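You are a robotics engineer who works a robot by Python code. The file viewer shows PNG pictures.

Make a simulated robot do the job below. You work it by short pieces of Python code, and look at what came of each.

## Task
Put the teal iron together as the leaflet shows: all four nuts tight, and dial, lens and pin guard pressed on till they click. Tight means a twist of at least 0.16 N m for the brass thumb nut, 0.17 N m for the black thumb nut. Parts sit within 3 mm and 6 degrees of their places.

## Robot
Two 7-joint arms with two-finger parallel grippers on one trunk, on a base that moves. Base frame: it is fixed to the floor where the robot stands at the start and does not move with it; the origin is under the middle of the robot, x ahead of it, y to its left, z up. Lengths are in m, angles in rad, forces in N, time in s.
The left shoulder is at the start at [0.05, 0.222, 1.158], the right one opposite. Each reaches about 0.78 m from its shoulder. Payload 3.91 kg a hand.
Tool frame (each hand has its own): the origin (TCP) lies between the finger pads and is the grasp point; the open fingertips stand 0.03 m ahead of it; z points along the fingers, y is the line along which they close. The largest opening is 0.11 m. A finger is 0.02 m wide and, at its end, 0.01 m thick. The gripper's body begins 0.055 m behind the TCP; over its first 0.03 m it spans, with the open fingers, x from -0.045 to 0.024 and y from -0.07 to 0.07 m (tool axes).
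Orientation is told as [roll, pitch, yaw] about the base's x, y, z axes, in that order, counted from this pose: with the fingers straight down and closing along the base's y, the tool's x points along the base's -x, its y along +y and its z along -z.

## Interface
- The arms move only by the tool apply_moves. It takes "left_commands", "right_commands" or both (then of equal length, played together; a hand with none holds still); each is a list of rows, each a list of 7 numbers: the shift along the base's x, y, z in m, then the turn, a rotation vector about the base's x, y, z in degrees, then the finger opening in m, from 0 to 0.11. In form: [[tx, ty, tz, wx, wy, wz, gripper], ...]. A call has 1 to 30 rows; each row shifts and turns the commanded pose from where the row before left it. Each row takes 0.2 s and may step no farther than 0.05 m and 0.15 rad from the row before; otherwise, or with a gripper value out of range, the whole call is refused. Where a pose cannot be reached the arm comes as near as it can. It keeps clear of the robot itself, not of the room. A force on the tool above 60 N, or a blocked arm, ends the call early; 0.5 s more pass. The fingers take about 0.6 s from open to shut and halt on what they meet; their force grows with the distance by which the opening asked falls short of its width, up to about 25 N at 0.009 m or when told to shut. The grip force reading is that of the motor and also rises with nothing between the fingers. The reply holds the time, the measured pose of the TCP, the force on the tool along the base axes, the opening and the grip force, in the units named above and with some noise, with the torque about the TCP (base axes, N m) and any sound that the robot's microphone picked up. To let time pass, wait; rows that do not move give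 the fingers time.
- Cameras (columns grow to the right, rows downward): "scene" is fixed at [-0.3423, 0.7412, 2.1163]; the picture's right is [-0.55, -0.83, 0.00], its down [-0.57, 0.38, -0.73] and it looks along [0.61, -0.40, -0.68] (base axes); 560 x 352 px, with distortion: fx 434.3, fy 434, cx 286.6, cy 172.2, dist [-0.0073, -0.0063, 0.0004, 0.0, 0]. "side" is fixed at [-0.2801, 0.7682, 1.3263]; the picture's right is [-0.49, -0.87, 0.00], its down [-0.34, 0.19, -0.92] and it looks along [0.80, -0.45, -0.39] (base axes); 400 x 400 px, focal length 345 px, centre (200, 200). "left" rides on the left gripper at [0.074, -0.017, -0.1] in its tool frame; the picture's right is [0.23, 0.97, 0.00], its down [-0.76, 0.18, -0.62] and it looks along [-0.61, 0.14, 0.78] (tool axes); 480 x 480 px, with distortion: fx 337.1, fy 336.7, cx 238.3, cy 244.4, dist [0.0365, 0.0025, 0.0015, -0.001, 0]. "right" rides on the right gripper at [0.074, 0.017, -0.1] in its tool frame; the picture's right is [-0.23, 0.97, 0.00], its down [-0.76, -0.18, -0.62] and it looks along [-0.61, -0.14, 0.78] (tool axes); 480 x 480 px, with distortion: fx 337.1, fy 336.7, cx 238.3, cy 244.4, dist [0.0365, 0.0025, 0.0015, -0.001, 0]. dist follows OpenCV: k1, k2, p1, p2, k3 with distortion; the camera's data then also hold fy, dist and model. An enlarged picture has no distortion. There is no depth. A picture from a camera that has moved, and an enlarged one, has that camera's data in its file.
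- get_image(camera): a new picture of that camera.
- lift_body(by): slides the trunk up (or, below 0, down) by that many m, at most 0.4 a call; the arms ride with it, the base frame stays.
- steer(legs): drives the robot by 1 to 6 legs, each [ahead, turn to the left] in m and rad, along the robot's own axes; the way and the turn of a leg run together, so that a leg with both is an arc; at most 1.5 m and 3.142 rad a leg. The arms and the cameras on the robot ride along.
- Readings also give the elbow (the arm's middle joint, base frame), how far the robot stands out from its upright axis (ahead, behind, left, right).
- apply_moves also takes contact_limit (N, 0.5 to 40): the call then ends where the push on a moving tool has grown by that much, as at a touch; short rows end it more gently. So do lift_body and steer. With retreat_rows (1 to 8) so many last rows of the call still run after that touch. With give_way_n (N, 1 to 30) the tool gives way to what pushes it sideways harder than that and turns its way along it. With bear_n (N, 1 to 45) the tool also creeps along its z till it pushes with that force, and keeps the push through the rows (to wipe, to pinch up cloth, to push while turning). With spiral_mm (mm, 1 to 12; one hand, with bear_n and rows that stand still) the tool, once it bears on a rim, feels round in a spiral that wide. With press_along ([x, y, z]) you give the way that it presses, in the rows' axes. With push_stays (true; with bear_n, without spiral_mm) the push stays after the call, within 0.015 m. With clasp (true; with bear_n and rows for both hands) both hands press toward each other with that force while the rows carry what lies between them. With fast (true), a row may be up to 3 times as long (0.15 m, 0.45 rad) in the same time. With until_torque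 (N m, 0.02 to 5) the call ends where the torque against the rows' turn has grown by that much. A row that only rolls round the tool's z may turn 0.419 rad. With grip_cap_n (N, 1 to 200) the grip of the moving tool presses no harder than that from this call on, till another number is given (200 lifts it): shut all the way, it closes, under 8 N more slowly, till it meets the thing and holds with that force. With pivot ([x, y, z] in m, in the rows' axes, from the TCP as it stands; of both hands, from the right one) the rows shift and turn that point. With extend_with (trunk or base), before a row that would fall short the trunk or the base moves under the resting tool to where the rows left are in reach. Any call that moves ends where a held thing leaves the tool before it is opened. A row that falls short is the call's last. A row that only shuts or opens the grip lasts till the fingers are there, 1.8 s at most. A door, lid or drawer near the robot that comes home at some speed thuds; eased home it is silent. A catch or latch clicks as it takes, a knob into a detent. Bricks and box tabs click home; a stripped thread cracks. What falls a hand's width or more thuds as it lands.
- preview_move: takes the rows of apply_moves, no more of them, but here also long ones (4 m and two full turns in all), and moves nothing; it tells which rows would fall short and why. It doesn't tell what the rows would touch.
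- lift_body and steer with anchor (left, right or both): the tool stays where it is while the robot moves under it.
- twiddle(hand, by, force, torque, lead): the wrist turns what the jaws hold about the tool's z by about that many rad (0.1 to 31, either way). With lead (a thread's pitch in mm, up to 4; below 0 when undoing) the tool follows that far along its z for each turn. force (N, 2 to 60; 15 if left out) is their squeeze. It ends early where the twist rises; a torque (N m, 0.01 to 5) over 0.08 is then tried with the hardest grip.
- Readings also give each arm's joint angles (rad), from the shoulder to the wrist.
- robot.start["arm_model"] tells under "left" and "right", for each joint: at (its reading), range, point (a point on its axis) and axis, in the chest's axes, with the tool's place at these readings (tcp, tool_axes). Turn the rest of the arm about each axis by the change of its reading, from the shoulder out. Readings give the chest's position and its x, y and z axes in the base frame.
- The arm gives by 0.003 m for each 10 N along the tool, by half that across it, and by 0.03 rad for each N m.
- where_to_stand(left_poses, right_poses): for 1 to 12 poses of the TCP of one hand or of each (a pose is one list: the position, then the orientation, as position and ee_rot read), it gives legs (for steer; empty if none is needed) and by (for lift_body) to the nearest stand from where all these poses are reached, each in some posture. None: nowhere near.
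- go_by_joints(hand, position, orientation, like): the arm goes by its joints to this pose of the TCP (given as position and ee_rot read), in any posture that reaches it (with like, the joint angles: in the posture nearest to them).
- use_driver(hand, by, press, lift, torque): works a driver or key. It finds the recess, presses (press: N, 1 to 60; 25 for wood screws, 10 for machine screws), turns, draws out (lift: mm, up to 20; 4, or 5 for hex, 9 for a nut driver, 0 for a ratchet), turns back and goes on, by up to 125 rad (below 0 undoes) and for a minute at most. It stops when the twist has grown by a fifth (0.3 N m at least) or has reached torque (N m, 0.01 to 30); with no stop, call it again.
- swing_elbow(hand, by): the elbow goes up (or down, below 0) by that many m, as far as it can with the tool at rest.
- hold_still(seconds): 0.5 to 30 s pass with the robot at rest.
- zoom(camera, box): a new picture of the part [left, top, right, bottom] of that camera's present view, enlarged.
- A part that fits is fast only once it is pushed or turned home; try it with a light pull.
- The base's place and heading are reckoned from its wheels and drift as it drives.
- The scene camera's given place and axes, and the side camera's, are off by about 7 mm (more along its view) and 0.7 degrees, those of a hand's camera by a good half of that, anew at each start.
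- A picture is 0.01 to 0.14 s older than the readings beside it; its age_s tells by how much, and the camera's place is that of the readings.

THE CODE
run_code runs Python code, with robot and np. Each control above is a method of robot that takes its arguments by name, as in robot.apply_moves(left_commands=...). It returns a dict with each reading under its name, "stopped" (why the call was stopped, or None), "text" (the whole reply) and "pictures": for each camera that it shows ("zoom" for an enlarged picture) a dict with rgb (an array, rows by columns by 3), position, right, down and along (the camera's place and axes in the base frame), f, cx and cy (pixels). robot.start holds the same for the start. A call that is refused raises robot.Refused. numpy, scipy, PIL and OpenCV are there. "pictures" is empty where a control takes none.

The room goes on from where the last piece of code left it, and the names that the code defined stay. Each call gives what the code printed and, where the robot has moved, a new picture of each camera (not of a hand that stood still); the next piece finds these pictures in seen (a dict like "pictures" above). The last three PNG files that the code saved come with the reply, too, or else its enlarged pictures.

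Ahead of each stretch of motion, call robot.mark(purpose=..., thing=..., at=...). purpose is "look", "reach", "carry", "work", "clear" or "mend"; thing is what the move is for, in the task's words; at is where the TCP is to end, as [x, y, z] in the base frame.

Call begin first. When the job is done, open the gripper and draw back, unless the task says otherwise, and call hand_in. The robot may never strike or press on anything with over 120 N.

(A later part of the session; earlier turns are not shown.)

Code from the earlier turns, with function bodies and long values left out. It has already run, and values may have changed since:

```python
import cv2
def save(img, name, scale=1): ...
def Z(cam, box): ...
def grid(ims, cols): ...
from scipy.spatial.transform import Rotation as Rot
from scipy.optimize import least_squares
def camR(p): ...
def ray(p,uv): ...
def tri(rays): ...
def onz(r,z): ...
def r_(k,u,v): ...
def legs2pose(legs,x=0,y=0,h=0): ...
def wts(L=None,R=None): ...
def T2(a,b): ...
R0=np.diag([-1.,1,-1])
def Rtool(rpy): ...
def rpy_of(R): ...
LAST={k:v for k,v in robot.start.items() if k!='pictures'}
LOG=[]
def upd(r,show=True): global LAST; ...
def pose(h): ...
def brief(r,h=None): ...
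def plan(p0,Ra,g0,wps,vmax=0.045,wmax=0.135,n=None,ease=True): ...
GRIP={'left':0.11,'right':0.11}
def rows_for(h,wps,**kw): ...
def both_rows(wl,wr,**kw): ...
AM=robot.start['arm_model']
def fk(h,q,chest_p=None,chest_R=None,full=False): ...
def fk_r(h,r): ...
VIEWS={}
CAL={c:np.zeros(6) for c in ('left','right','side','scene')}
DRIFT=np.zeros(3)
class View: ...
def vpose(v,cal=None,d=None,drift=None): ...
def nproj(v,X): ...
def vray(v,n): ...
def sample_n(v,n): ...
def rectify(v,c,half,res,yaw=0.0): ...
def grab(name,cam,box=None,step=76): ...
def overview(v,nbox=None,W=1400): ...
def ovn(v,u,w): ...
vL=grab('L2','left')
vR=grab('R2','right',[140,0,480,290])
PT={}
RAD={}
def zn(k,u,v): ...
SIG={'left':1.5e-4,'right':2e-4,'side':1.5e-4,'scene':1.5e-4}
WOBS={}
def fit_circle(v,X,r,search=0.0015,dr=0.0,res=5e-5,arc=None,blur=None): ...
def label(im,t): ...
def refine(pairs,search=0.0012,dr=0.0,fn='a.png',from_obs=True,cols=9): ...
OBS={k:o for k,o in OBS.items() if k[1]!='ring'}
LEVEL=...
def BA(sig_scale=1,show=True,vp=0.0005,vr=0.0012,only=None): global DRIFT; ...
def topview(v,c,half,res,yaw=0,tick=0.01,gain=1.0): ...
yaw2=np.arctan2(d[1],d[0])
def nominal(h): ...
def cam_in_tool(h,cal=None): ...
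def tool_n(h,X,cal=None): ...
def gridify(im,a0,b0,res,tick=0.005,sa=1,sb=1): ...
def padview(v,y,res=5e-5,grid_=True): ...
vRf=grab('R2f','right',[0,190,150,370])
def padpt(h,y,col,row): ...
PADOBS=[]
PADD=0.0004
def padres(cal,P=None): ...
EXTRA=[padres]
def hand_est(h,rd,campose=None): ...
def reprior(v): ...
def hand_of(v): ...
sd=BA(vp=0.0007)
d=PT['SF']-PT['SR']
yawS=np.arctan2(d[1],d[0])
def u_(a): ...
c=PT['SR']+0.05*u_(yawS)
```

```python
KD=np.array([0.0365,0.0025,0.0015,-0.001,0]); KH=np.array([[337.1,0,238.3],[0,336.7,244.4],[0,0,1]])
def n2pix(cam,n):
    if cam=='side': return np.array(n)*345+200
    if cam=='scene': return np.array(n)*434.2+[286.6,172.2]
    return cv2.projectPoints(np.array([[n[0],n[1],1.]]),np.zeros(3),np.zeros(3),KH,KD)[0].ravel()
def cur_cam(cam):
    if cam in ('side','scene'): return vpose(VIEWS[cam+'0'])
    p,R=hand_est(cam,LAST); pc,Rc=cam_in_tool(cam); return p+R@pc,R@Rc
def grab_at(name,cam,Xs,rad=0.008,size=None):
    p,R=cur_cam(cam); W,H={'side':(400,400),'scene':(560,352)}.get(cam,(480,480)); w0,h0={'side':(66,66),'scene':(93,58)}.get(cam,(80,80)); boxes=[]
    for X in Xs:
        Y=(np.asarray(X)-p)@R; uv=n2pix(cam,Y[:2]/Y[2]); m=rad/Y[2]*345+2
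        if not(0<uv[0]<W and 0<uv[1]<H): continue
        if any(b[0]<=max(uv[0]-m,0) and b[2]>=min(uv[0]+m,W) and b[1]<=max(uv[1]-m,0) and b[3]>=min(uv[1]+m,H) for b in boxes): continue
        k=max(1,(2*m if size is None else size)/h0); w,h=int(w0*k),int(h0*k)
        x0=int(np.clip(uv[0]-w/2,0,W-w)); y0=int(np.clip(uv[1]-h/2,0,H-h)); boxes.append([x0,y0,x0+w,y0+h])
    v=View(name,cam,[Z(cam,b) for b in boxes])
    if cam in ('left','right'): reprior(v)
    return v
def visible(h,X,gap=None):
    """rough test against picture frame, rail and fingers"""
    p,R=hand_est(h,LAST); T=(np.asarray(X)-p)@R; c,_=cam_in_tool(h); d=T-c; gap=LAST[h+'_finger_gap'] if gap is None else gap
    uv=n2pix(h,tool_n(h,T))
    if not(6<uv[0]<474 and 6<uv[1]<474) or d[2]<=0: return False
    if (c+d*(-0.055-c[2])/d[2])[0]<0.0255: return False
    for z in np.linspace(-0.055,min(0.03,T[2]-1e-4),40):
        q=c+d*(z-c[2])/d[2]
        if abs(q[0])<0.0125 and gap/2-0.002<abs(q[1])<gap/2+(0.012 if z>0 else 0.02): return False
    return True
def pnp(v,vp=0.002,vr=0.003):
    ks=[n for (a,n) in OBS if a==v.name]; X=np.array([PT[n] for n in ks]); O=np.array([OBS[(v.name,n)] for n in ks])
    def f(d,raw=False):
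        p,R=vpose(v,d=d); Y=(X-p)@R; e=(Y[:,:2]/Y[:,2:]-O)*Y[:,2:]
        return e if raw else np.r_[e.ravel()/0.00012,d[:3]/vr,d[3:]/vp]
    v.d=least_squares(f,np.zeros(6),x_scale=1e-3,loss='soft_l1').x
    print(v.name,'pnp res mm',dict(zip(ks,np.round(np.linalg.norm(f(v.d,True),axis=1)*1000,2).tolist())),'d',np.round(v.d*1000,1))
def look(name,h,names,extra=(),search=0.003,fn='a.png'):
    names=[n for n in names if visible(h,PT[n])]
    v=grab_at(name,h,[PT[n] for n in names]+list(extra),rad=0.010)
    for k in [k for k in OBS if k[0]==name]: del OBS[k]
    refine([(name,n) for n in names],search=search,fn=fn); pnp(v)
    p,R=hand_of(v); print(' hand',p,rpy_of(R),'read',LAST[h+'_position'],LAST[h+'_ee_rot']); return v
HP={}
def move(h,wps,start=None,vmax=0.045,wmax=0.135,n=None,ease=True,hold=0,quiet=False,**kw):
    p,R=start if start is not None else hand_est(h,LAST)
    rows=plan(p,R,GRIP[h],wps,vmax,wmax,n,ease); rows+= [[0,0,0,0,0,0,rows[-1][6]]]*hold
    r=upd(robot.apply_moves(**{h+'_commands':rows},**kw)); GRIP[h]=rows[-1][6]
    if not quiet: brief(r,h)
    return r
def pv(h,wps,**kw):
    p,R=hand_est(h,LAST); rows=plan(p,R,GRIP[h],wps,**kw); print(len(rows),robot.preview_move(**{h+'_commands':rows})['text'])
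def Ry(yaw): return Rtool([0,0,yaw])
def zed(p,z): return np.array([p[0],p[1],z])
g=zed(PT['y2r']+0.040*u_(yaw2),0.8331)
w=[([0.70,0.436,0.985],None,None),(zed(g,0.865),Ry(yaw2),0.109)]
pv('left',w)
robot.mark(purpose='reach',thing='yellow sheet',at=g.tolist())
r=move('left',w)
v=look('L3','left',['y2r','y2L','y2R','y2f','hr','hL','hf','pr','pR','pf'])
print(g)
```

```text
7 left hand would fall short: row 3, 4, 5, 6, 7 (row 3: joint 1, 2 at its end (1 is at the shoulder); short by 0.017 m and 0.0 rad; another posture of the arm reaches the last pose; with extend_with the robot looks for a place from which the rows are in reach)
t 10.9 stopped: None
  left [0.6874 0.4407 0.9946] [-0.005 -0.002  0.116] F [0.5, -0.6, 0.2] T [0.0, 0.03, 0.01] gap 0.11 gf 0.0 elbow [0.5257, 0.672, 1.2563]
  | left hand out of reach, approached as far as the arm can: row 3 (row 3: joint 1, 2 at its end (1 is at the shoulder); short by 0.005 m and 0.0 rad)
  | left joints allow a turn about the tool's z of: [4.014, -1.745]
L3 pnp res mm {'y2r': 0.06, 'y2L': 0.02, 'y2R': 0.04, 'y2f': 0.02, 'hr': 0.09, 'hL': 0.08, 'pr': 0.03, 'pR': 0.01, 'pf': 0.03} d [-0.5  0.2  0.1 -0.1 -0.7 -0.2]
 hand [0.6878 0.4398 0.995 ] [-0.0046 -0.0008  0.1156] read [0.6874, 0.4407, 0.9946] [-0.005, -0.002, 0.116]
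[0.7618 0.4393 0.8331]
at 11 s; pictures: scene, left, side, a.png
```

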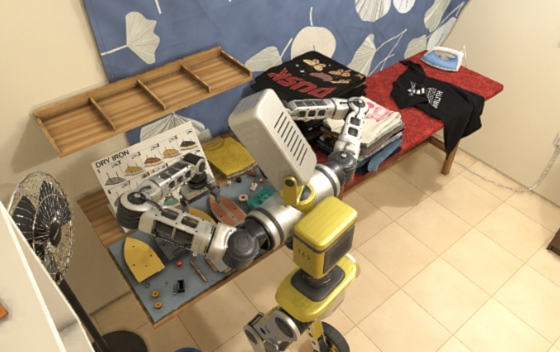

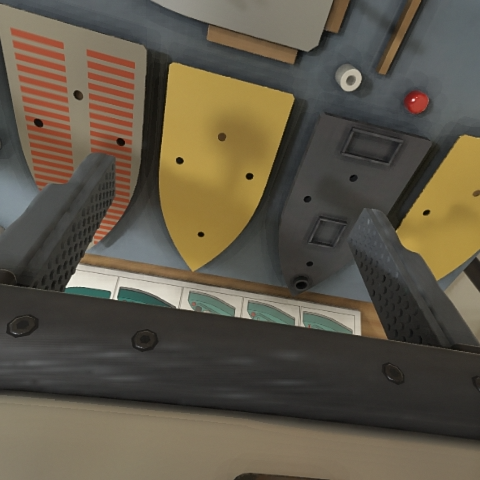

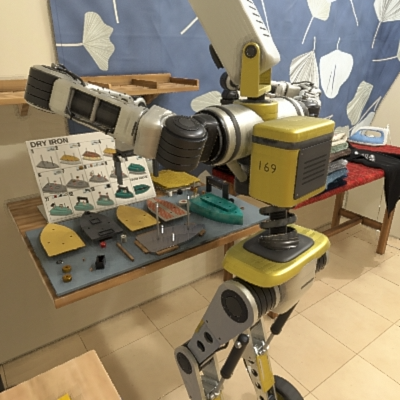

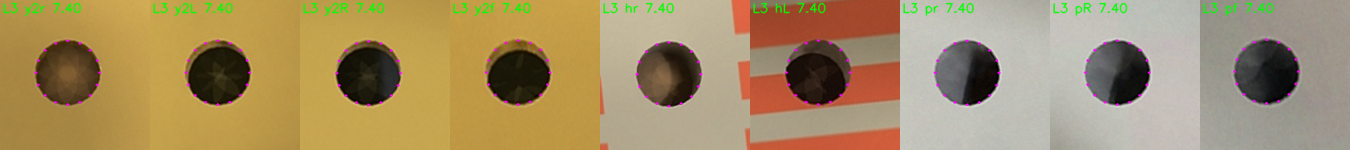

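```python
def chest(): return np.array(LAST['chest position'],float),np.array(LAST['chest axes'],float).T
def ik(h,p,R,q0,elbow_z=None,wq=0.01):
    cp,cR=chest(); lo,hi=np.array(AM[h]['range']).T
    def f(q):
        pp,RR,pts=fk(h,q,cp,cR,True); e=[(pp-p)*10,Rot.from_matrix(RR@R.T).as_rotvec()*2,wq*0.1*(q-q0)]
        if elbow_z is not None: e.append([(pts[3][2]-elbow_z)*0.3])
        return np.concatenate(e)
    s=least_squares(f,np.clip(q0,lo+1e-3,hi-1e-3),bounds=(lo,hi)); pp,RR,pts=fk(h,s.x,cp,cR,True)
    return s.x,np.linalg.norm(pp-p),pts[3],np.minimum(s.x-lo,hi-s.x).min()
q=np.array(LAST['left_joint angles']); print(q)
qg=np.array([1.5,0.8,-1.4,1.8,1.7,-1.6,0.8])
yaw2=0.1036; g1=zed(PT['y1r']+0.040*u_(yaw2),0.8331)
for nm,p,y in (('y1 above',zed(g1,0.97),yaw2),('y1',g1,yaw2),('y2',g,yaw2),('heater',[0.768,0.321,0.835],yaw2),('sole hi',[0.594,0.385,0.96],yawS),('sole lo',[0.594,0.385,0.83],yawS),('nut',[0.53,0.70,0.82],0),('short',[0.56,0.39,0.85],-0.7),('short2',[0.625,0.398,0.85],-2.2)):
    for ez in (1.08,1.16):
        qq,e,el,m=ik('left',np.array(p),Ry(y),qg,ez); print(nm,ez,np.round(qq,2),round(e,4),el,round(m,2))
qt=ik('left',zed(g1,0.97),Ry(yaw2),qg,1.16)[0]
cp,cR=chest()
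for a in np.linspace(0,1,9):
    pp,RR,pts=fk('left',q+(qt-q)*a,cp,cR,True); print(round(a,2),pp,'z axis',RR[:,2],'elbow',pts[3],'wrist',pts[5])
```

```text
[-1.157  2.564  1.18   1.96   1.84  -1.3    1.147]
y1 above 1.08 [ 1.12  0.87 -0.87  1.48  1.24 -1.87  0.31] 0.0 [0.4586 0.7267 1.0801] 0.13
y1 above 1.16 [ 1.58  0.97 -1.58  1.48  1.58 -1.57  0.36] 0.0 [0.4497 0.7423 1.16  ] 0.44
y1 1.08 [ 1.15  0.9  -1.37  1.37  1.34 -1.39  0.32] 0.0 [0.4533 0.7293 1.08  ] 0.62
y1 1.16 [ 1.63  0.84 -2.14  1.37  1.73 -1.06  0.33] 0.0 [0.4818 0.7257 1.1599] 0.42
y2 1.08 [ 1.29  0.44 -1.62  1.51  1.32 -1.39  0.96] 0.0 [0.5614 0.6393 1.08  ] 0.62
y2 1.16 [ 1.61  0.35 -2.09  1.51  1.65 -1.07  0.98] 0.0 [0.5851 0.6222 1.1599] 0.48
heater 1.08 [ 1.31  0.11 -1.67  1.35  1.34 -1.39  1.13] 0.0 [0.6046 0.5525 1.08  ] 0.51
heater 1.16 [ 1.61  0.01 -2.09  1.35  1.74 -1.07  1.14] 0.0 [0.621  0.5297 1.1599] 0.42
sole hi 1.08 [ 1.26  0.53 -1.3   2.29  1.43 -1.83 -0.  ] 0.0 [0.5443 0.6607 1.08  ] 0.18
sole hi 1.16 [ 1.58  0.56 -1.61  2.29  1.55 -1.54  0.02] 0.0 [0.5497 0.6701 1.16  ] 0.22
sole lo 1.08 [ 1.29  0.53 -1.82  2.16  1.14 -1.39 -0.02] 0.0 [0.5424 0.6627 1.08  ] 0.35
sole lo 1.16 [ 1.62  0.4  -2.15  2.16  1.27 -1.08  0.11] 0.0 [0.5758 0.6369 1.1599] 0.35
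nut 1.08 [-0.32  1.32 -0.06  2.04  1.17 -1.35  0.24] 0.0 [0.254  0.7477 1.0801] 0.47
nut 1.16 [ 2.    1.51 -2.57  2.04  1.32 -1.06  0.34] 0.0 [0.289  0.7653 1.155 ] 0.0
short 1.08 [ 1.28  0.59 -1.8   2.32  1.13 -1.46  0.83] 0.0 [0.5312 0.6745 1.08  ] 0.2
short 1.16 [ 1.62  0.47 -2.12  2.32  1.23 -1.16  0.96] 0.0 [0.5644 0.6526 1.1599] 0.2
short2 1.08 [ 1.28  0.57 -1.7   2.1   1.21 -1.46 -0.88] 0.0 [0.5359 0.6697 1.08  ] 0.42
short2 1.16 [ 1.61  0.48 -2.05  2.1   1.36 -1.16 -0.79] 0.0 [0.5638 0.6534 1.16  ] 0.42
0.0 [0.6867 0.4406 0.9949] z axis [ 0.0024 -0.0043 -1.    ] elbow [0.5261 0.6711 1.2554] wrist [0.6862 0.4414 1.1849]
0.12 [0.7009 0.5953 1.0424] z axis [ 0.0852  0.1968 -0.9767] elbow [0.4463 0.7035 1.3011] wrist [0.6847 0.5579 1.228 ]
0.25 [0.66   0.7222 1.0794] z axis [ 0.0951  0.2665 -0.9592] elbow [0.362  0.7267 1.3056] wrist [0.642  0.6715 1.2616]
0.38 [0.6015 0.8014 1.0729] z axis [ 0.0955  0.2106 -0.9729] elbow [0.2956 0.7432 1.2721] wrist [0.5834 0.7614 1.2578]
0.5 [0.5685 0.8287 1.0274] z axis [ 0.1136  0.0717 -0.9909] elbow [0.2645 0.7552 1.2155] wrist [0.547  0.8151 1.2156]
0.62 [0.5806 0.812  0.9728] z axis [ 0.126  -0.0857 -0.9883] elbow [0.2754 0.7631 1.1579] wrist [0.5567 0.8283 1.1606]
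0.75 [0.6272 0.7681 0.939 ] z axis [ 0.0995 -0.1883 -0.977 ] elbow [0.3221 0.7656 1.1215] wrist [0.6083 0.8039 1.1247]
0.88 [0.6839 0.7193 0.9383] z axis [ 0.0414 -0.1707 -0.9844] elbow [0.3875 0.7598 1.121 ] wrist [0.6761 0.7517 1.1254]
1.0 [0.7333 0.6881 0.97  ] z axis [ 0.  0. -1.] elbow [0.4497 0.7423 1.16  ] wrist [0.7333 0.6881 1.16  ]
at 11 s; pictures: none, as the robot has not moved
```

```python
def pathinfo(h,qa,qb):
    cp,cR=chest(); P=[];W=[];E=[];T=[]
    for a in np.linspace(0,1,21):
        pp,RR,pts=fk(h,qa+(qb-qa)*a,cp,cR,True); P.append(pp);W.append(pts[5]);E.append(pts[3]);T.append(np.degrees(np.arccos(-RR[2,2])))
    P,W,E=map(np.array,(P,W,E)); return f'tcp y max {P[:,1].max():.3f} x {P[:,0].min():.3f}..{P[:,0].max():.3f} z {P[:,2].min():.3f}..{P[:,2].max():.3f} wrist y {W[:,1].max():.3f} elbow y {E[:,1].max():.3f} z {E[:,2].min():.3f}..{E[:,2].max():.3f} tilt {max(T):.0f}'
for PA in ([0.56,0.58,0.99],[0.54,0.62,0.98],[0.53,0.645,0.975]):
    for ez in (1.17,1.22,1.28,1.33):
        qa,e,el,m=ik('left',np.array(PA),Ry(yaw2),np.array([-0.6,2.0,0.6,2.1,1.8,-1.5,0.6]),ez)
        for PB in (PA,[0.60,0.64,0.97],[0.66,0.67,0.96]):
            qb,e2,el2,m2=ik('left',np.array(PB),Ry(yaw2),np.array([1.5,1.1,-1.5,2.0,1.5,-1.55,0.5]),1.15)
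            print(PA,ez,np.round(qa[:4],2),PB,np.round(qb[:4],2),pathinfo('left',qa,qb))
pv('left',[([0.54,0.62,0.98],Ry(yaw2),None)])
```

```text
code24:5: RuntimeWarning: invalid value encountered in arccos
  pp,RR,pts=fk(h,qa+(qb-qa)*a,cp,cR,True); P.append(pp);W.append(pts[5]);E.append(pts[3]);T.append(np.degrees(np.arccos(-RR[2,2])))
[0.56, 0.58, 0.99] 1.17 [-1.15  1.81  1.21  2.37] [0.56, 0.58, 0.99] [ 1.42  1.34 -1.32  2.37] tcp y max 0.628 x 0.531..0.560 z 0.983..0.995 wrist y 0.628 elbow y 0.768 z 1.135..1.195 tilt nan
[0.56, 0.58, 0.99] 1.17 [-1.15  1.81  1.21  2.37] [0.6, 0.64, 0.97] [ 1.44  1.35 -1.42  2.12] tcp y max 0.657 x 0.546..0.600 z 0.965..0.993 wrist y 0.665 elbow y 0.768 z 1.135..1.195 tilt nan
[0.56, 0.58, 0.99] 1.17 [-1.15  1.81  1.21  2.37] [0.66, 0.67, 0.96] [ 1.5   1.2  -1.51  1.84] tcp y max 0.679 x 0.557..0.660 z 0.946..0.992 wrist y 0.702 elbow y 0.766 z 1.114..1.192 tilt nan
[0.56, 0.58, 0.99] 1.22 [-0.78  1.87  0.81  2.37] [0.56, 0.58, 0.99] [ 1.42  1.34 -1.32  2.37] tcp y max 0.625 x 0.532..0.560 z 0.983..0.995 wrist y 0.630 elbow y 0.768 z 1.139..1.221 tilt nan
[0.56, 0.58, 0.99] 1.22 [-0.78  1.87  0.81  2.37] [0.6, 0.64, 0.97] [ 1.44  1.35 -1.42  2.12] tcp y max 0.655 x 0.547..0.600 z 0.965..0.993 wrist y 0.666 elbow y 0.768 z 1.139..1.221 tilt nan
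[0.56, 0.58, 0.99] 1.22 [-0.78  1.87  0.81  2.37] [0.66, 0.67, 0.96] [ 1.5   1.2  -1.51  1.84] tcp y max 0.676 x 0.560..0.660 z 0.947..0.993 wrist y 0.701 elbow y 0.766 z 1.121..1.220 tilt nan
[0.56, 0.58, 0.99] 1.28 [-0.45  2.05  0.4   2.37] [0.56, 0.58, 0.99] [ 1.42  1.34 -1.32  2.37] tcp y max 0.629 x 0.529..0.560 z 0.982..0.997 wrist y 0.639 elbow y 0.768 z 1.144..1.280 tilt nan
[0.56, 0.58, 0.99] 1.28 [-0.45  2.05  0.4   2.37] [0.6, 0.64, 0.97] [ 1.44  1.35 -1.42  2.12] tcp y max 0.662 x 0.544..0.600 z 0.965..0.997 wrist y 0.676 elbow y 0.768 z 1.144..1.280 tilt nan
[0.56, 0.58, 0.99] 1.28 [-0.45  2.05  0.4   2.37] [0.66, 0.67, 0.96] [ 1.5   1.2  -1.51  1.84] tcp y max 0.685 x 0.560..0.660 z 0.948..0.997 wrist y 0.711 elbow y 0.767 z 1.131..1.280 tilt nan
[0.56, 0.58, 0.99] 1.33 [-0.34  2.25  0.22  2.37] [0.56, 0.58, 0.99] [ 1.42  1.34 -1.32  2.37] tcp y max 0.636 x 0.523..0.560 z 0.981..1.002 wrist y 0.649 elbow y 0.768 z 1.146..1.330 tilt nan
[0.56, 0.58, 0.99] 1.33 [-0.34  2.25  0.22  2.37] [0.6, 0.64, 0.97] [ 1.44  1.35 -1.42  2.12] tcp y max 0.671 x 0.538..0.600 z 0.964..1.003 wrist y 0.687 elbow y 0.768 z 1.146..1.330 tilt nan
[0.56, 0.58, 0.99] 1.33 [-0.34  2.25  0.22  2.37] [0.66, 0.67, 0.96] [ 1.5   1.2  -1.51  1.84] tcp y max 0.698 x 0.557..0.660 z 0.948..1.004 wrist y 0.723 elbow y 0.767 z 1.136..1.330 tilt nan
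[0.54, 0.62, 0.98] 1.17 [-0.92  1.64  0.95  2.36] [0.54, 0.62, 0.98] [ 1.08  1.51 -1.01  2.36] tcp y max 0.631 x 0.532..0.540 z 0.979..0.981 wrist y 0.631 elbow y 0.765 z 1.150..1.171 tilt nan
[0.54, 0.62, 0.98] 1.17 [-0.92  1.64  0.95  2.36] [0.6, 0.64, 0.97] [ 1.44  1.35 -1.42  2.12] tcp y max 0.644 x 0.539..0.600 z 0.962..0.980 wrist y 0.658 elbow y 0.768 z 1.128..1.170 tilt nan
[0.54, 0.62, 0.98] 1.17 [-0.92  1.64  0.95  2.36] [0.66, 0.67, 0.96] [ 1.5   1.2  -1.51  1.84] tcp y max 0.670 x 0.540..0.660 z 0.942..0.980 wrist y 0.691 elbow y 0.765 z 1.106..1.170 tilt nan
[0.54, 0.62, 0.98] 1.22 [-0.24  1.79  0.2   2.36] [0.54, 0.62, 0.98] [ 1.08  1.51 -1.01  2.36] tcp y max 0.634 x 0.528..0.540 z 0.978..0.981 wrist y 0.637 elbow y 0.765 z 1.150..1.220 tilt nan
[0.54, 0.62, 0.98] 1.22 [-0.24  1.79  0.2   2.36] [0.6, 0.64, 0.97] [ 1.44  1.35 -1.42  2.12] tcp y max 0.647 x 0.539..0.600 z 0.962..0.980 wrist y 0.662 elbow y 0.768 z 1.140..1.220 tilt nan
[0.54, 0.62, 0.98] 1.22 [-0.24  1.79  0.2   2.36] [0.66, 0.67, 0.96] [ 1.5   1.2  -1.51  1.84] tcp y max 0.670 x 0.540..0.660 z 0.946..0.980 wrist y 0.692 elbow y 0.766 z 1.125..1.220 tilt nan
[0.54, 0.62, 0.98] 1.28 [-0.16  2.01  0.03  2.36] [0.54, 0.62, 0.98] [ 1.08  1.51 -1.01  2.36] tcp y max 0.642 x 0.521..0.540 z 0.976..0.983 wrist y 0.647 elbow y 0.765 z 1.150..1.280 tilt nan
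[0.54, 0.62, 0.98] 1.28 [-0.16  2.01  0.03  2.36] [0.6, 0.64, 0.97] [ 1.44  1.35 -1.42  2.12] tcp y max 0.660 x 0.535..0.600 z 0.960..0.982 wrist y 0.677 elbow y 0.768 z 1.145..1.280 tilt nan
[0.54, 0.62, 0.98] 1.28 [-0.16  2.01  0.03  2.36] [0.66, 0.67, 0.96] [ 1.5   1.2  -1.51  1.84] tcp y max 0.681 x 0.540..0.660 z 0.943..0.981 wrist y 0.708 elbow y 0.767 z 1.133..1.280 tilt nan
[0.54, 0.62, 0.98] 1.33 [-0.17  2.22 -0.06  2.36] [0.54, 0.62, 0.98] [ 1.08  1.51 -1.01  2.36] tcp y max 0.649 x 0.514..0.540 z 0.975..0.986 wrist y 0.656 elbow y 0.765 z 1.150..1.330 tilt nan
[0.54, 0.62, 0.98] 1.33 [-0.17  2.22 -0.06  2.36] [0.6, 0.64, 0.97] [ 1.44  1.35 -1.42  2.12] tcp y max 0.672 x 0.527..0.600 z 0.958..0.986 wrist y 0.690 elbow y 0.768 z 1.146..1.330 tilt nan
[0.54, 0.62, 0.98] 1.33 [-0.17  2.22 -0.06  2.36] [0.66, 0.67, 0.96] [ 1.5   1.2  -1.51  1.84] tcp y max 0.696 x 0.540..0.660 z 0.941..0.986 wrist y 0.723 elbow y 0.767 z 1.136..1.330 tilt nan
[0.53, 0.645, 0.975] 1.17 [-1.15  1.54  1.19  2.33] [0.53, 0.645, 0.975] [ 2.25  1.61 -2.21  2.33] tcp y max 0.648 x 0.529..0.535 z 0.975..0.978 wrist y 0.645 elbow y 0.763 z 1.151..1.161 tilt nan
[0.53, 0.645, 0.975] 1.17 [-1.15  1.54  1.19  2.33] [0.6, 0.64, 0.97] [ 1.44  1.35 -1.42  2.12] tcp y max 0.651 x 0.530..0.600 z 0.958..0.975 wrist y 0.663 elbow y 0.768 z 1.118..1.155 tilt nan
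[0.53, 0.645, 0.975] 1.17 [-1.15  1.54  1.19  2.33] [0.66, 0.67, 0.96] [ 1.5   1.2  -1.51  1.84] tcp y max 0.670 x 0.530..0.660 z 0.936..0.975 wrist y 0.695 elbow y 0.763 z 1.094..1.155 tilt nan
[0.53, 0.645, 0.975] 1.22 [-1.15  1.54  1.19  2.33] [0.53, 0.645, 0.975] [ 2.25  1.61 -2.21  2.33] tcp y max 0.648 x 0.529..0.535 z 0.975..0.978 wrist y 0.645 elbow y 0.763 z 1.151..1.161 tilt nan
[0.53, 0.645, 0.975] 1.22 [-1.15  1.54  1.19  2.33] [0.6, 0.64, 0.97] [ 1.44  1.35 -1.42  2.12] tcp y max 0.651 x 0.530..0.600 z 0.958..0.975 wrist y 0.663 elbow y 0.768 z 1.118..1.155 tilt nan
[0.53, 0.645, 0.975] 1.22 [-1.15  1.54  1.19  2.33] [0.66, 0.67, 0.96] [ 1.5   1.2  -1.51  1.84] tcp y max 0.670 x 0.530..0.660 z 0.936..0.975 wrist y 0.695 elbow y 0.763 z 1.095..1.155 tilt nan
[0.53, 0.645, 0.975] 1.28 [-1.15  1.54  1.19  2.33] [0.53, 0.645, 0.975] [ 2.25  1.61 -2.21  2.33] tcp y max 0.648 x 0.529..0.535 z 0.975..0.978 wrist y 0.645 elbow y 0.763 z 1.151..1.161 tilt nan
[0.53, 0.645, 0.975] 1.28 [-1.15  1.54  1.19  2.33] [0.6, 0.64, 0.97] [ 1.44  1.35 -1.42  2.12] tcp y max 0.651 x 0.530..0.600 z 0.958..0.975 wrist y 0.663 elbow y 0.768 z 1.118..1.155 tilt nan
[0.53, 0.645, 0.975] 1.28 [-1.15  1.54  1.19  2.33] [0.66, 0.67, 0.96] [ 1.5   1.2  -1.51  1.84] tcp y max 0.670 x 0.530..0.660 z 0.936..0.975 wrist y 0.695 elbow y 0.763 z 1.095..1.155 tilt nan
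[0.53, 0.645, 0.975] 1.33 [-1.15  1.54  1.19  2.33] [0.53, 0.645, 0.975] [ 2.25  1.61 -2.21  2.33] tcp y max 0.648 x 0.529..0.535 z 0.975..0.978 wrist y 0.645 elbow y 0.763 z 1.151..1.161 tilt nan
[0.53, 0.645, 0.975] 1.33 [-1.15  1.54  1.19  2.33] [0.6, 0.64, 0.97] [ 1.44  1.35 -1.42  2.12] tcp y max 0.651 x 0.530..0.600 z 0.958..0.975 wrist y 0.663 elbow y 0.768 z 1.118..1.155 tilt nan
[0.53, 0.645, 0.975] 1.33 [-1.15  1.54  1.19  2.33] [0.66, 0.67, 0.96] [ 1.5   1.2  -1.51  1.84] tcp y max 0.670 x 0.530..0.660 z 0.936..0.975 wrist y 0.695 elbow y 0.763 z 1.095..1.155 tilt nan
7 every row is in reach
at 11 s; pictures: scene, side
```

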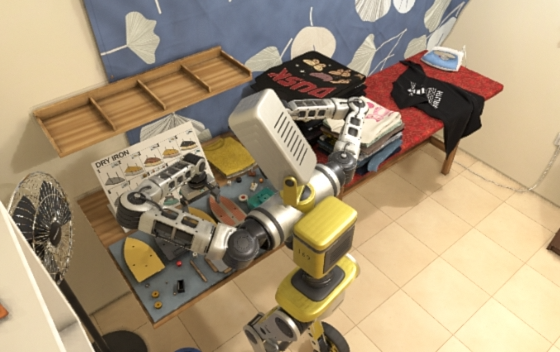

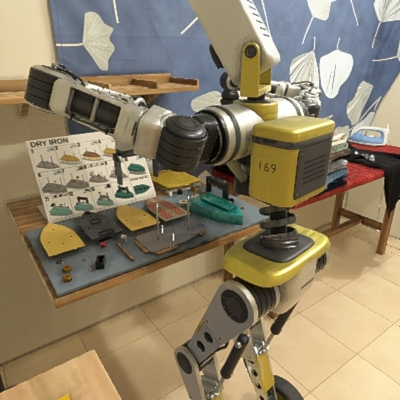

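```python
def move(h,wps,start=None,vmax=0.045,wmax=0.135,n=None,ease=True,hold=0,quiet=False,check=True,**kw):
    p,R=start if start is not None else hand_est(h,LAST)
    rows=plan(p,R,GRIP[h],wps,vmax,wmax,n,ease); rows+= [[0,0,0,0,0,0,rows[-1][6]]]*hold
    if check:
        t=robot.preview_move(**{h+'_commands':rows})['text']
        if 'every row is in reach' not in t: raise RuntimeError(t)
    r=upd(robot.apply_moves(**{h+'_commands':rows},**kw)); GRIP[h]=rows[-1][6]
    if not quiet: brief(r,h); print('   q',r[h+'_joint angles'])
    return r
GRIP['left']=0.11
robot.mark(purpose='reach',thing='yellow sheet',at=g1.tolist())
r=move('left',[([0.57,0.59,0.99],Ry(yaw2),None)])
qa=np.array(LAST['left_joint angles']); PB=np.array([0.66,0.665,0.955])
qb=ik('left',PB,Ry(yaw2),np.array([1.5,1.1,-1.5,2.0,1.5,-1.55,0.5]),1.15)[0]
print(qb,pathinfo('left',qa,qb))
```

```text
t 12.6 stopped: None
  left [0.572  0.585  0.9895] [-0.008 -0.005  0.105] F [0.4, -1.0, -0.5] T [0.01, 0.01, -0.03] gap 0.11 gf 0.0 elbow [0.3433, 0.7582, 1.2345]
  | left joints allow a turn about the tool's z of: [3.84, -2.094]
   q [-0.745, 1.902, 0.747, 2.323, 1.733, -1.377, 0.822]
[ 1.5012  1.1902 -1.5293  1.8494  1.5395 -1.5556  0.5152] tcp y max 0.682 x 0.565..0.660 z 0.943..0.993 wrist y 0.706 elbow y 0.766 z 1.123..1.229 tilt 10
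at 13 s; pictures: scene, left, side
```

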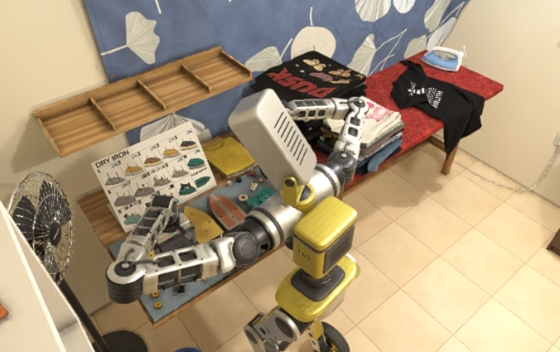

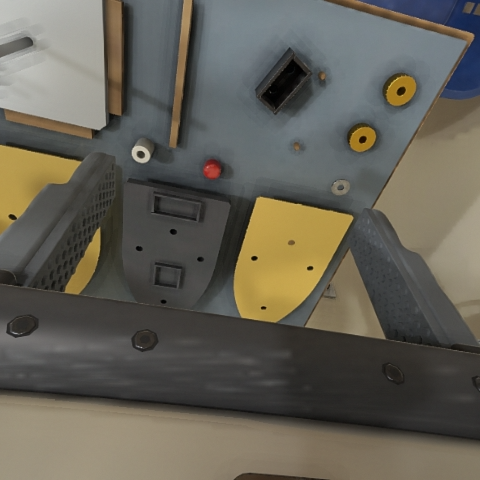

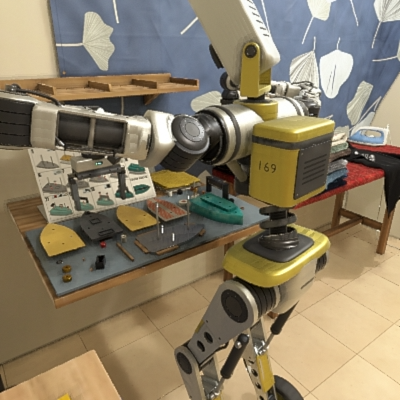

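```python
v=look('L4','left',['y1r','y1L','y1R','y1f','pr','pL','pR','sp1','w1','n1','n2'])
v.tiles+=[Z('left',[244,42,324,122]),Z('left',[172,130,252,210]),Z('left',[137,172,217,252]),Z('left',[128,232,208,312])]
r=upd(robot.go_by_joints(hand='left',position=PB.tolist(),orientation=[0,0,yaw2],like=qb.tolist())); brief(r,'left'); print(r['left_joint angles'])
```

```text
L4 pnp res mm {'y1r': 0.03, 'y1L': 0.03, 'y1R': 0.07, 'y1f': 0.07, 'pr': 0.03, 'pL': 0.02, 'pR': 0.1, 'sp1': 0.01, 'w1': 0.06, 'n1': 0.08, 'n2': 0.12} d [-0.5 -0.7 -0.4  0.5  0.1 -0.4]
 hand [0.5735 0.5852 0.99  ] [-0.0092 -0.0066  0.1047] read [0.572, 0.585, 0.9895] [-0.008, -0.005, 0.105]
t 17.2 stopped: None
  left [0.6599 0.6641 0.9565] [-0.002  0.004  0.103] F [0.7, -0.2, 0.8] T [0.01, -0.05, 0.01] gap 0.11 gf 0.0 elbow [0.3873, 0.7613, 1.1421]
[1.424, 1.189, -1.436, 1.847, 1.522, -1.587, 0.511]
at 17 s; pictures: scene, left, side, a.png
```

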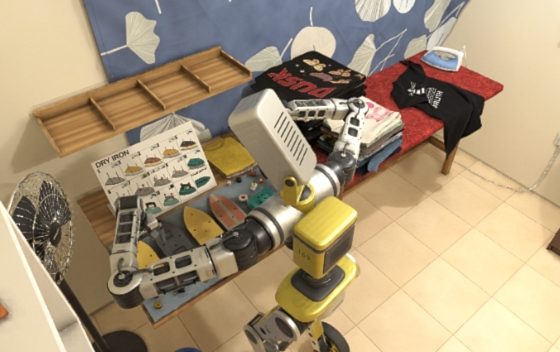

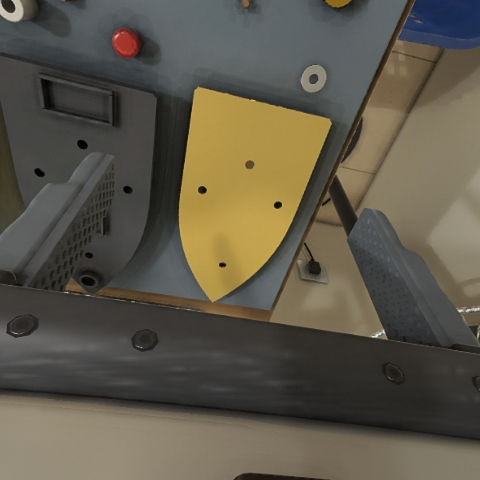

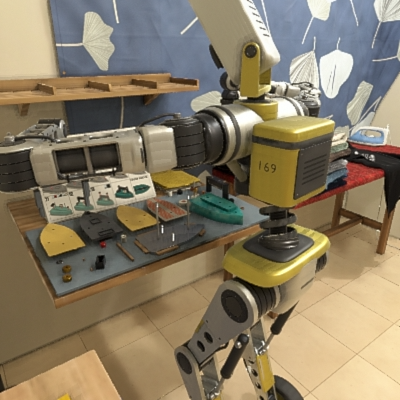

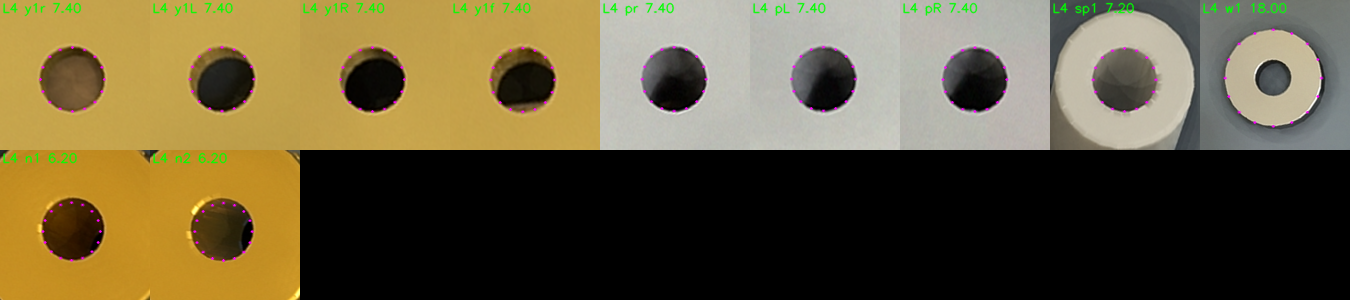

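```python
RAD.update(n1=0.0034,n2=0.0034); refine([k for k in OBS if k[1] in('n1','n2')],fn='b.png')
v=look('L5','left',['y1r','y1L','y1R','y1f','pr','pL','pR','w1']); v.tiles+=[Z('left',[86,4,166,84])]
sd=BA(vp=0.0007,vr=0.001)
g1=zed(PT['y1r']+0.040*u_(yaw2),PT['y1r'][2]-0.005+0.03); print(g1)
r=move('left',[(zed(g1-0.012*u_(yaw2),0.90),Ry(yaw2),None),(zed(g1,0.855),Ry(yaw2),None)],start=hand_of(VIEWS['L5']))
v=look('L6','left',['y1r','y1L','y1R','y1f','pL','pf'])
```

```text
L5 pnp res mm {'y1r': 0.01, 'y1L': 0.02, 'y1R': 0.06, 'y1f': 0.08, 'pr': 0.04, 'pL': 0.06, 'pR': 0.02, 'w1': 0.08} d [ 0.6 -1.2  0.1  1.  -0.  -1.1]
 hand [0.6611 0.6645 0.9548] [-0.0013  0.0031  0.1034] read [0.6599, 0.6641, 0.9565] [-0.002, 0.004, 0.103]
cost 20.130050303807437 n 211
left [-4.18  2.32  3.91 -2.22 -2.78 -4.5 ] sd [1.2 1.2 1.1 0.2 0.3 0.3]
right [ 1.75  5.29 -4.7  -0.23 -1.71  1.16] sd [2.3 1.9 1.4 0.3 0.4 0.3]
side [ 3.73 -3.74  2.08 -1.2   2.11  3.99] sd [0.8 1.3 0.8 1.5 1.  1.5]
scene [  0.53 -10.95  -4.43  -3.31   3.79  -1.14] sd [1.1 1.4 1.  2.3 2.  2.1]
drift [-0.0003  0.0126  0.0081]
side0 d [0. 0. 0. 0. 0. 0.] n 30 med mm 0.07 worst [('SF', 0.55), ('Sn', 0.5), ('w1', 0.26)]
scene0 d [0. 0. 0. 0. 0. 0.] n 29 med mm 0.07 worst [('n2', 0.17), ('sp2', 0.17), ('pR', 0.13)]
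L0 d [-0.4 -0.5  0.1  0.2 -0.3  0.2] n 6 med mm 0.02 worst [('y2r', 0.04), ('Sn', 0.04), ('w1', 0.03)]
L2 d [ 0.9  0.5 -0.2 -0.7  0.2  0.3] n 19 med mm 0.01 worst [('pf', 0.05), ('y2R', 0.03), ('y2f', 0.03)]
R2 d [-0.1 -0.1  0.2  0.3  0.  -0. ] n 8 med mm 0.01 worst [('sp2', 0.03), ('cp1', 0.02), ('hf', 0.02)]
scene1 d [0. 0. 0. 0. 0. 0.] n 6 med mm 0.1 worst [('Sf', 0.24), ('dial', 0.15), ('SF', 0.13)]
L1 d [ 0.1  0.1 -0.  -0.2  0.1  0.1] n 2 med mm 0.01 worst [('w2', 0.01), ('cl', 0.01)]
R0 d [ 0.1  0.   0.1 -0.   0.2  0. ] n 1 med mm 0.0 worst [('w2', 0.0)]
L3 d [-0.3  0.2  0.1 -0.5 -0.5  0. ] n 9 med mm 0.01 worst [('y2R', 0.03), ('y2r', 0.02), ('y2f', 0.02)]
L4 d [-0.3 -0.  -0.   0.2  0.   0. ] n 11 med mm 0.02 worst [('pR', 0.06), ('y1f', 0.03), ('pL', 0.03)]
L5 d [ 0.1 -0.2  0.   0.6  0.2 -0.6] n 8 med mm 0.01 worst [('pL', 0.03), ('w1', 0.02), ('y1L', 0.01)]
[0.7327 0.6883 0.8335]
t 18.4 stopped: None
  left [0.7353 0.6855 0.8543] [ 0.003 -0.004  0.105] F [-0.3, -0.9, 0.0] T [0.0, 0.03, 0.01] gap 0.11 gf 0.1 elbow [0.4593, 0.7307, 1.1062]
  | left joints allow a turn about the tool's z of: [3.316, -2.618]
   q [1.269, 0.922, -1.501, 1.398, 1.414, -1.368, 0.342]
L6 pnp res mm {'y1r': 0.01, 'y1L': 0.02, 'y1R': 0.01, 'y1f': 0.02, 'pL': 0.01} d [-0.1  0.6  0.6 -0.2  0.6 -0.1]
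 hand [0.7355 0.6868 0.855 ] [ 0.0038 -0.0037  0.1042] read [0.7353, 0.6855, 0.8543] [0.003, -0.004, 0.105]
at 18 s; pictures: scene, left, side, b.png, a.png
```

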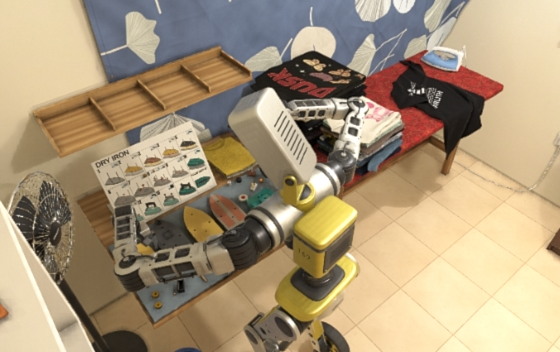

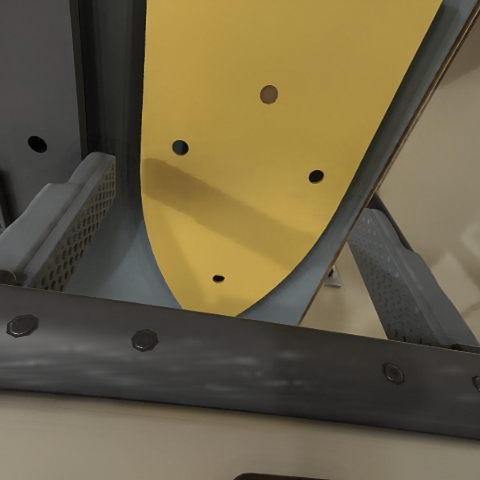

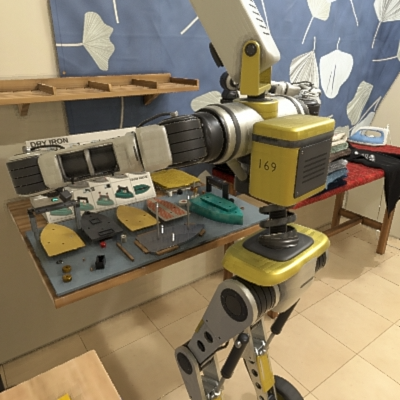

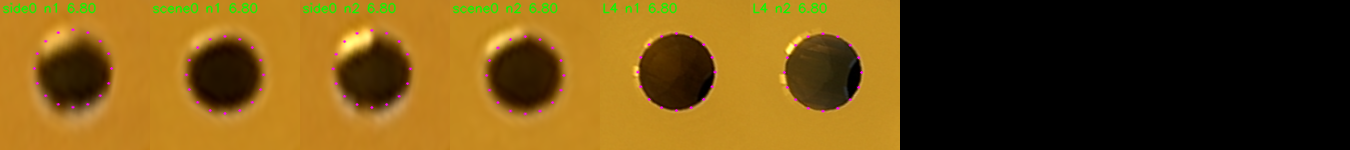

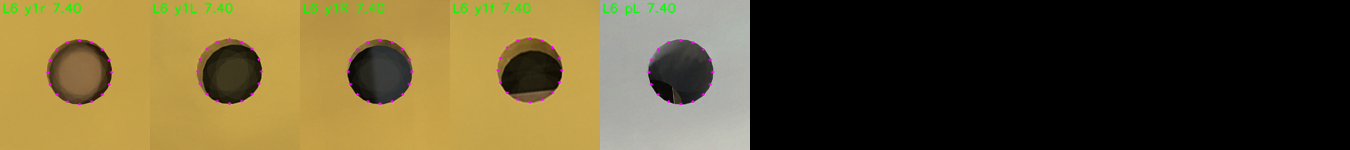

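```python
for l in LOG[-5:]: print(l['chest position'],l['robot x, y, heading'],l['chest axes'][2])
r=move('left',[(zed(g1,0.845),Ry(yaw2),None),(g1,Ry(yaw2),None)],start=hand_of(VIEWS['L6']),n=3,contact_limit=4)
v=look('L7','left',['y1r','y1L','y1R','y1f','pL'])
p,R=hand_of(v); print('holes in tool',[(n,(PT[n]-p)@R) for n in ('y1r','y1f')])
```

```text
[0.334, 0.2414, 1.1586] [0.3362, 0.2398, 0.247] [-0.0005, 0.0002, 1.0]
[0.3347, 0.2419, 1.158] [0.3367, 0.24, 0.247] [-0.0001, -0.0001, 1.0]
[0.3348, 0.2419, 1.1582] [0.3367, 0.24, 0.247] [0.0, 0.0, 1.0]
[0.3348, 0.2419, 1.1581] [0.3367, 0.24, 0.247] [0.0001, 0.0, 1.0]
[0.3347, 0.2413, 1.1624] [0.3367, 0.24, 0.247] [-0.0001, 0.0, 1.0]
t 19.7 stopped: None
  left [0.7303 0.6897 0.8333] [-0.005  0.     0.106] F [-1.2, 0.4, -0.5] T [-0.02, 0.0, -0.02] gap 0.11 gf 0.0 elbow [0.4539, 0.7303, 1.0953]
  | left joints allow a turn about the tool's z of: [3.316, -2.618]
   q [1.225, 0.92, -1.504, 1.374, 1.407, -1.325, 0.325]
L7 pnp res mm {'y1r': 0.02, 'y1L': 0.01, 'y1R': 0.03} d [ 0.3  0.3 -0.8 -0.  -0.  -0.6]
 hand [0.7306 0.6894 0.8335] [-0.0035  0.0008  0.1047] read [0.7303, 0.6897, 0.8333] [-0.005, 0.0, 0.106]
holes in tool [('y1r', array([ 0.038 , -0.0011,  0.025 ])), ('y1f', array([-0.0718, -0.0012,  0.0249]))]
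at 20 s; pictures: scene, left, side, a.png
```

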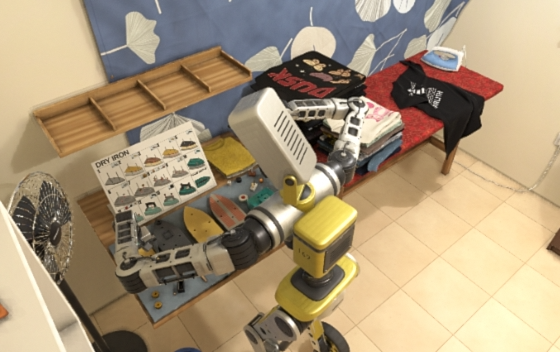

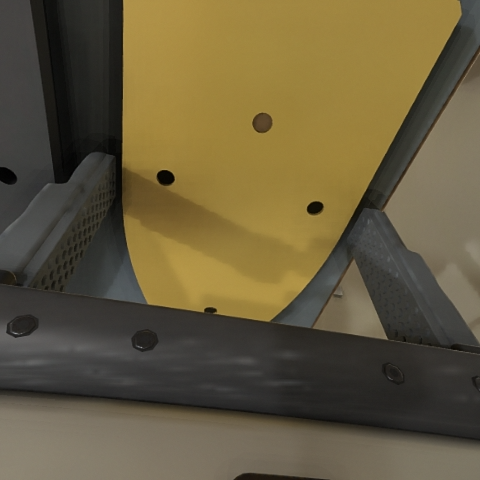

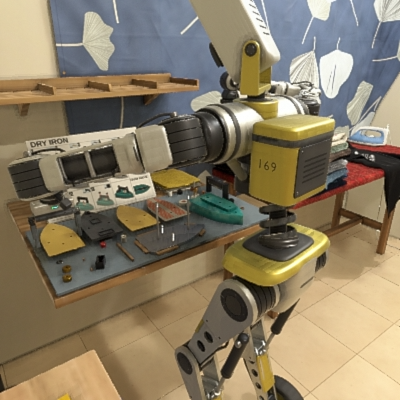

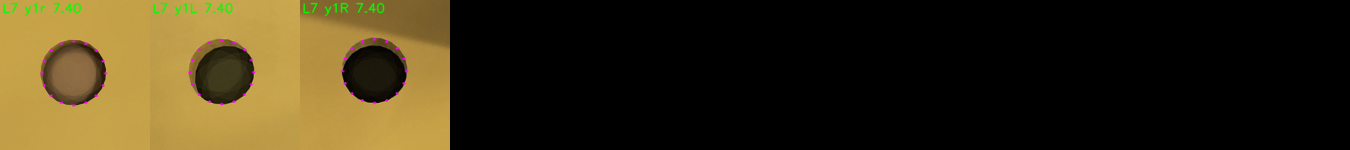

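```python
CMD={'left':(np.array([0.7292,0.6901,0.8332]),Rtool([-0.0025,0.0007,0.1032])),'right':hand_est('right',LAST)}
def apply_rows(h,rows):
    p,R=CMD[h]; p=p.copy()
    for w in rows: p=p+w[:3]; R=Rot.from_rotvec(np.radians(w[3:6])).as_matrix()@R
    return p,R
def run(h,rows,quiet=False,check=False,**kw):
    if check:
        t=robot.preview_move(**{h+'_commands':rows})['text']
        if 'every row is in reach' not in t: raise RuntimeError(t)
    r=upd(robot.apply_moves(**{h+'_commands':rows},**kw)); GRIP[h]=rows[-1][6]
    odd=r['stopped'] or 'out of reach' in r['text'] or any(k in kw for k in ('bear_n','give_way_n'))
    CMD[h]=hand_est(h,r) if odd else apply_rows(h,rows)
    if not quiet:
        brief(r,h); p,R=hand_est(h,r); print('   err mm',np.round((p-CMD[h][0])*1000,1),'mrad',np.round(Rot.from_matrix(R@CMD[h][1].T).as_rotvec()*1000,1),'q',r[h+'_joint angles'])
    return r
def move(h,wps,vmax=0.045,wmax=0.135,n=None,ease=True,hold=0,check=True,**kw):
    p,R=CMD[h]; rows=plan(p,R,GRIP[h],wps,vmax,wmax,n,ease); rows+= [[0,0,0,0,0,0,rows[-1][6]]]*hold
    return run(h,rows,check=check,**kw)
def grip(h,g,**kw): return run(h,[[0,0,0,0,0,0,g]],**kw)
def held_circle(v,Xt,r,search=0.003,dr=0.0):
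    """circle on a held part, given in the tool frame -> measured place in the tool frame on that z plane"""
    tv=View.__new__(View); tv.cam=v.cam; tv.tiles=v.tiles; tv.pre=False; tv.d=np.zeros(6); pn,Rn=nominal(v.cam); tv.p0=R0@pn; tv.R0=R0@Rn
    Xm,rr,sc,vis=fit_circle(tv,R0@np.array(Xt,float),r,search,dr); return R0@Xm,rr,vis,nproj(tv,Xm)
def tool2base(h,Xt): p,R=hand_est(h,LAST); return p+R@np.array(Xt,float)
HOLES={'r':(0,0),'L':(0.031,0.033),'R':(0.031,-0.033),'f':(0.110,0)}
def held_sheet(name,h,x0=0.039,z0=0.025,fn='a.png',extra=()):
    T={k:np.array([x0-u,vv,z0]) for k,(u,vv) in HOLES.items()}
    ks=['r','L','R']; v=grab_at(name,h,[tool2base(h,T[k]) for k in ks+['f']]+list(extra),rad=0.009)
    ims=[];N=[]
    for k in ks:
        X,rr,vis,n=held_circle(v,T[k],0.0037,0.004,dr=0.0002); ims.append(label(vis,f'{k} {rr*2000:.2f}')); N.append(n)
    save(grid(ims,4),fn); N=np.array(N); M=np.array([[-HOLES[k][0],HOLES[k][1],0] for k in ks])
    def f(x):
        X=M@Rot.from_rotvec(x[3:]).as_matrix().T+x[:3]; return np.r_[((tool_n(h,X)-N)*0.14/0.00005).ravel(),x[3:5]/0.01]
    s=least_squares(f,np.r_[x0,0,z0,0,0,0],x_scale=1e-3); print('rear hole in tool',s.x[:3],'rot',s.x[3:],'res',np.round(s.fun,1))
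    return s.x,v
robot.mark(purpose='reach',thing='yellow sheet',at=g1.tolist())
r=grip('left',0.0,grip_cap_n=15)
x,v=held_sheet('L8','left')
```

```text
t 20.7 stopped: None
  left [0.7303 0.6898 0.833 ] [-0.005  0.     0.106] F [-0.3, -0.2, 0.1] T [0.0, 0.04, 0.0] gap 0.1005 gf 15.0 elbow [0.4539, 0.7303, 1.0953]
  | left joints allow a turn about the tool's z of: [3.316, -2.618]
   err mm [ 1.  -0.4  0.2] mrad [-1.5 -0.7  2.6] q [1.225, 0.918, -1.504, 1.372, 1.407, -1.325, 0.325]
rear hole in tool [0.0379 0.0003 0.0245] rot [-0.0035  0.0001  0.0019] res [ 0.1 -0.  -0.  -0.  -0.   0.  -0.4  0. ]
at 21 s; pictures: scene, left, side, a.png
```

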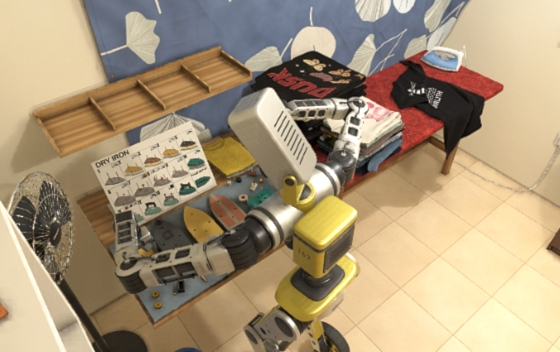

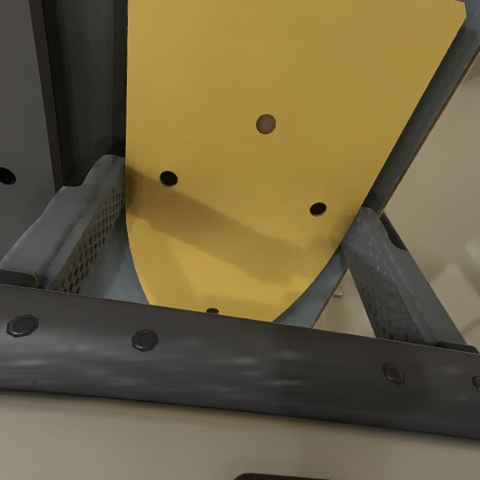

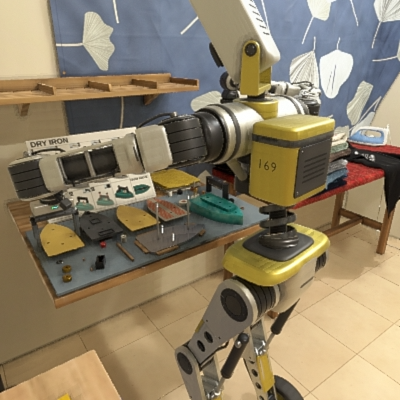

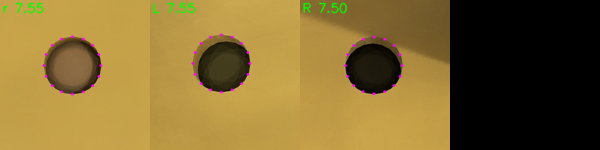

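```python
def retire(names):
    """parts that have been moved are no landmarks any more"""
    for n in names: GONE.add(n)
GONE=set(); retire(['y1r','y1f','y1L','y1R'])
def sole_axis():
    d=PT['SF']-PT['SR']; return np.arctan2(d[1],d[0])
def sheet_target(x,ztop):
    """hand pose that puts the held sheet (x from held_sheet) level, its top at ztop, holes over the studs"""
    ys=sole_axis(); R=Ry(ys)@Rot.from_rotvec([0,0,x[5]]).as_matrix().T
    hole=(PT['SR']+PT['SF'])/2-0.055*u_(ys); return zed(hole,ztop)-R@x[:3],R
yawS=sole_axis(); pT,RT=sheet_target(x,PT['SR'][2]+0.0115); print(pT,rpy_of(RT))
robot.mark(purpose='carry',thing='yellow sheet',at=zed(pT,0.832).tolist())
p0=CMD['left'][0]
r=move('left',[(zed(p0,0.865),None,None),([0.705,0.65,0.955],Ry(-0.25),None),([0.625,0.48,0.985],Ry(-1.1),None),(zed(pT,pT[2]+0.012),RT,None),(pT,RT,None)],hold=1)
x,v=held_sheet('L9','left',x[0],x[2])
```

```text
[0.5928 0.3874 0.9591] [ 0.      0.     -1.4641]
t 23.9 stopped: None
  left [0.5945 0.3882 0.9608] [-0.004 -0.003 -1.467] F [-0.2, 0.3, -1.1] T [0.01, 0.02, -0.02] gap 0.1005 gf 15.2 elbow [0.5493, 0.6744, 1.1374]
  | left joints allow a turn about the tool's z of: [2.967, -2.967]
   err mm [2.6 0.5 1.7] mrad [-4.1  3.1 -2.2] q [1.484, 0.571, -1.522, 2.29, 1.52, -1.616, 0.003]
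rear hole in tool [0.0379 0.0003 0.0245] rot [-0.0031  0.      0.0022] res [ 0.1 -0.  -0.  -0.  -0.   0.  -0.3  0. ]
at 24 s; pictures: scene, left, side, a.png
```

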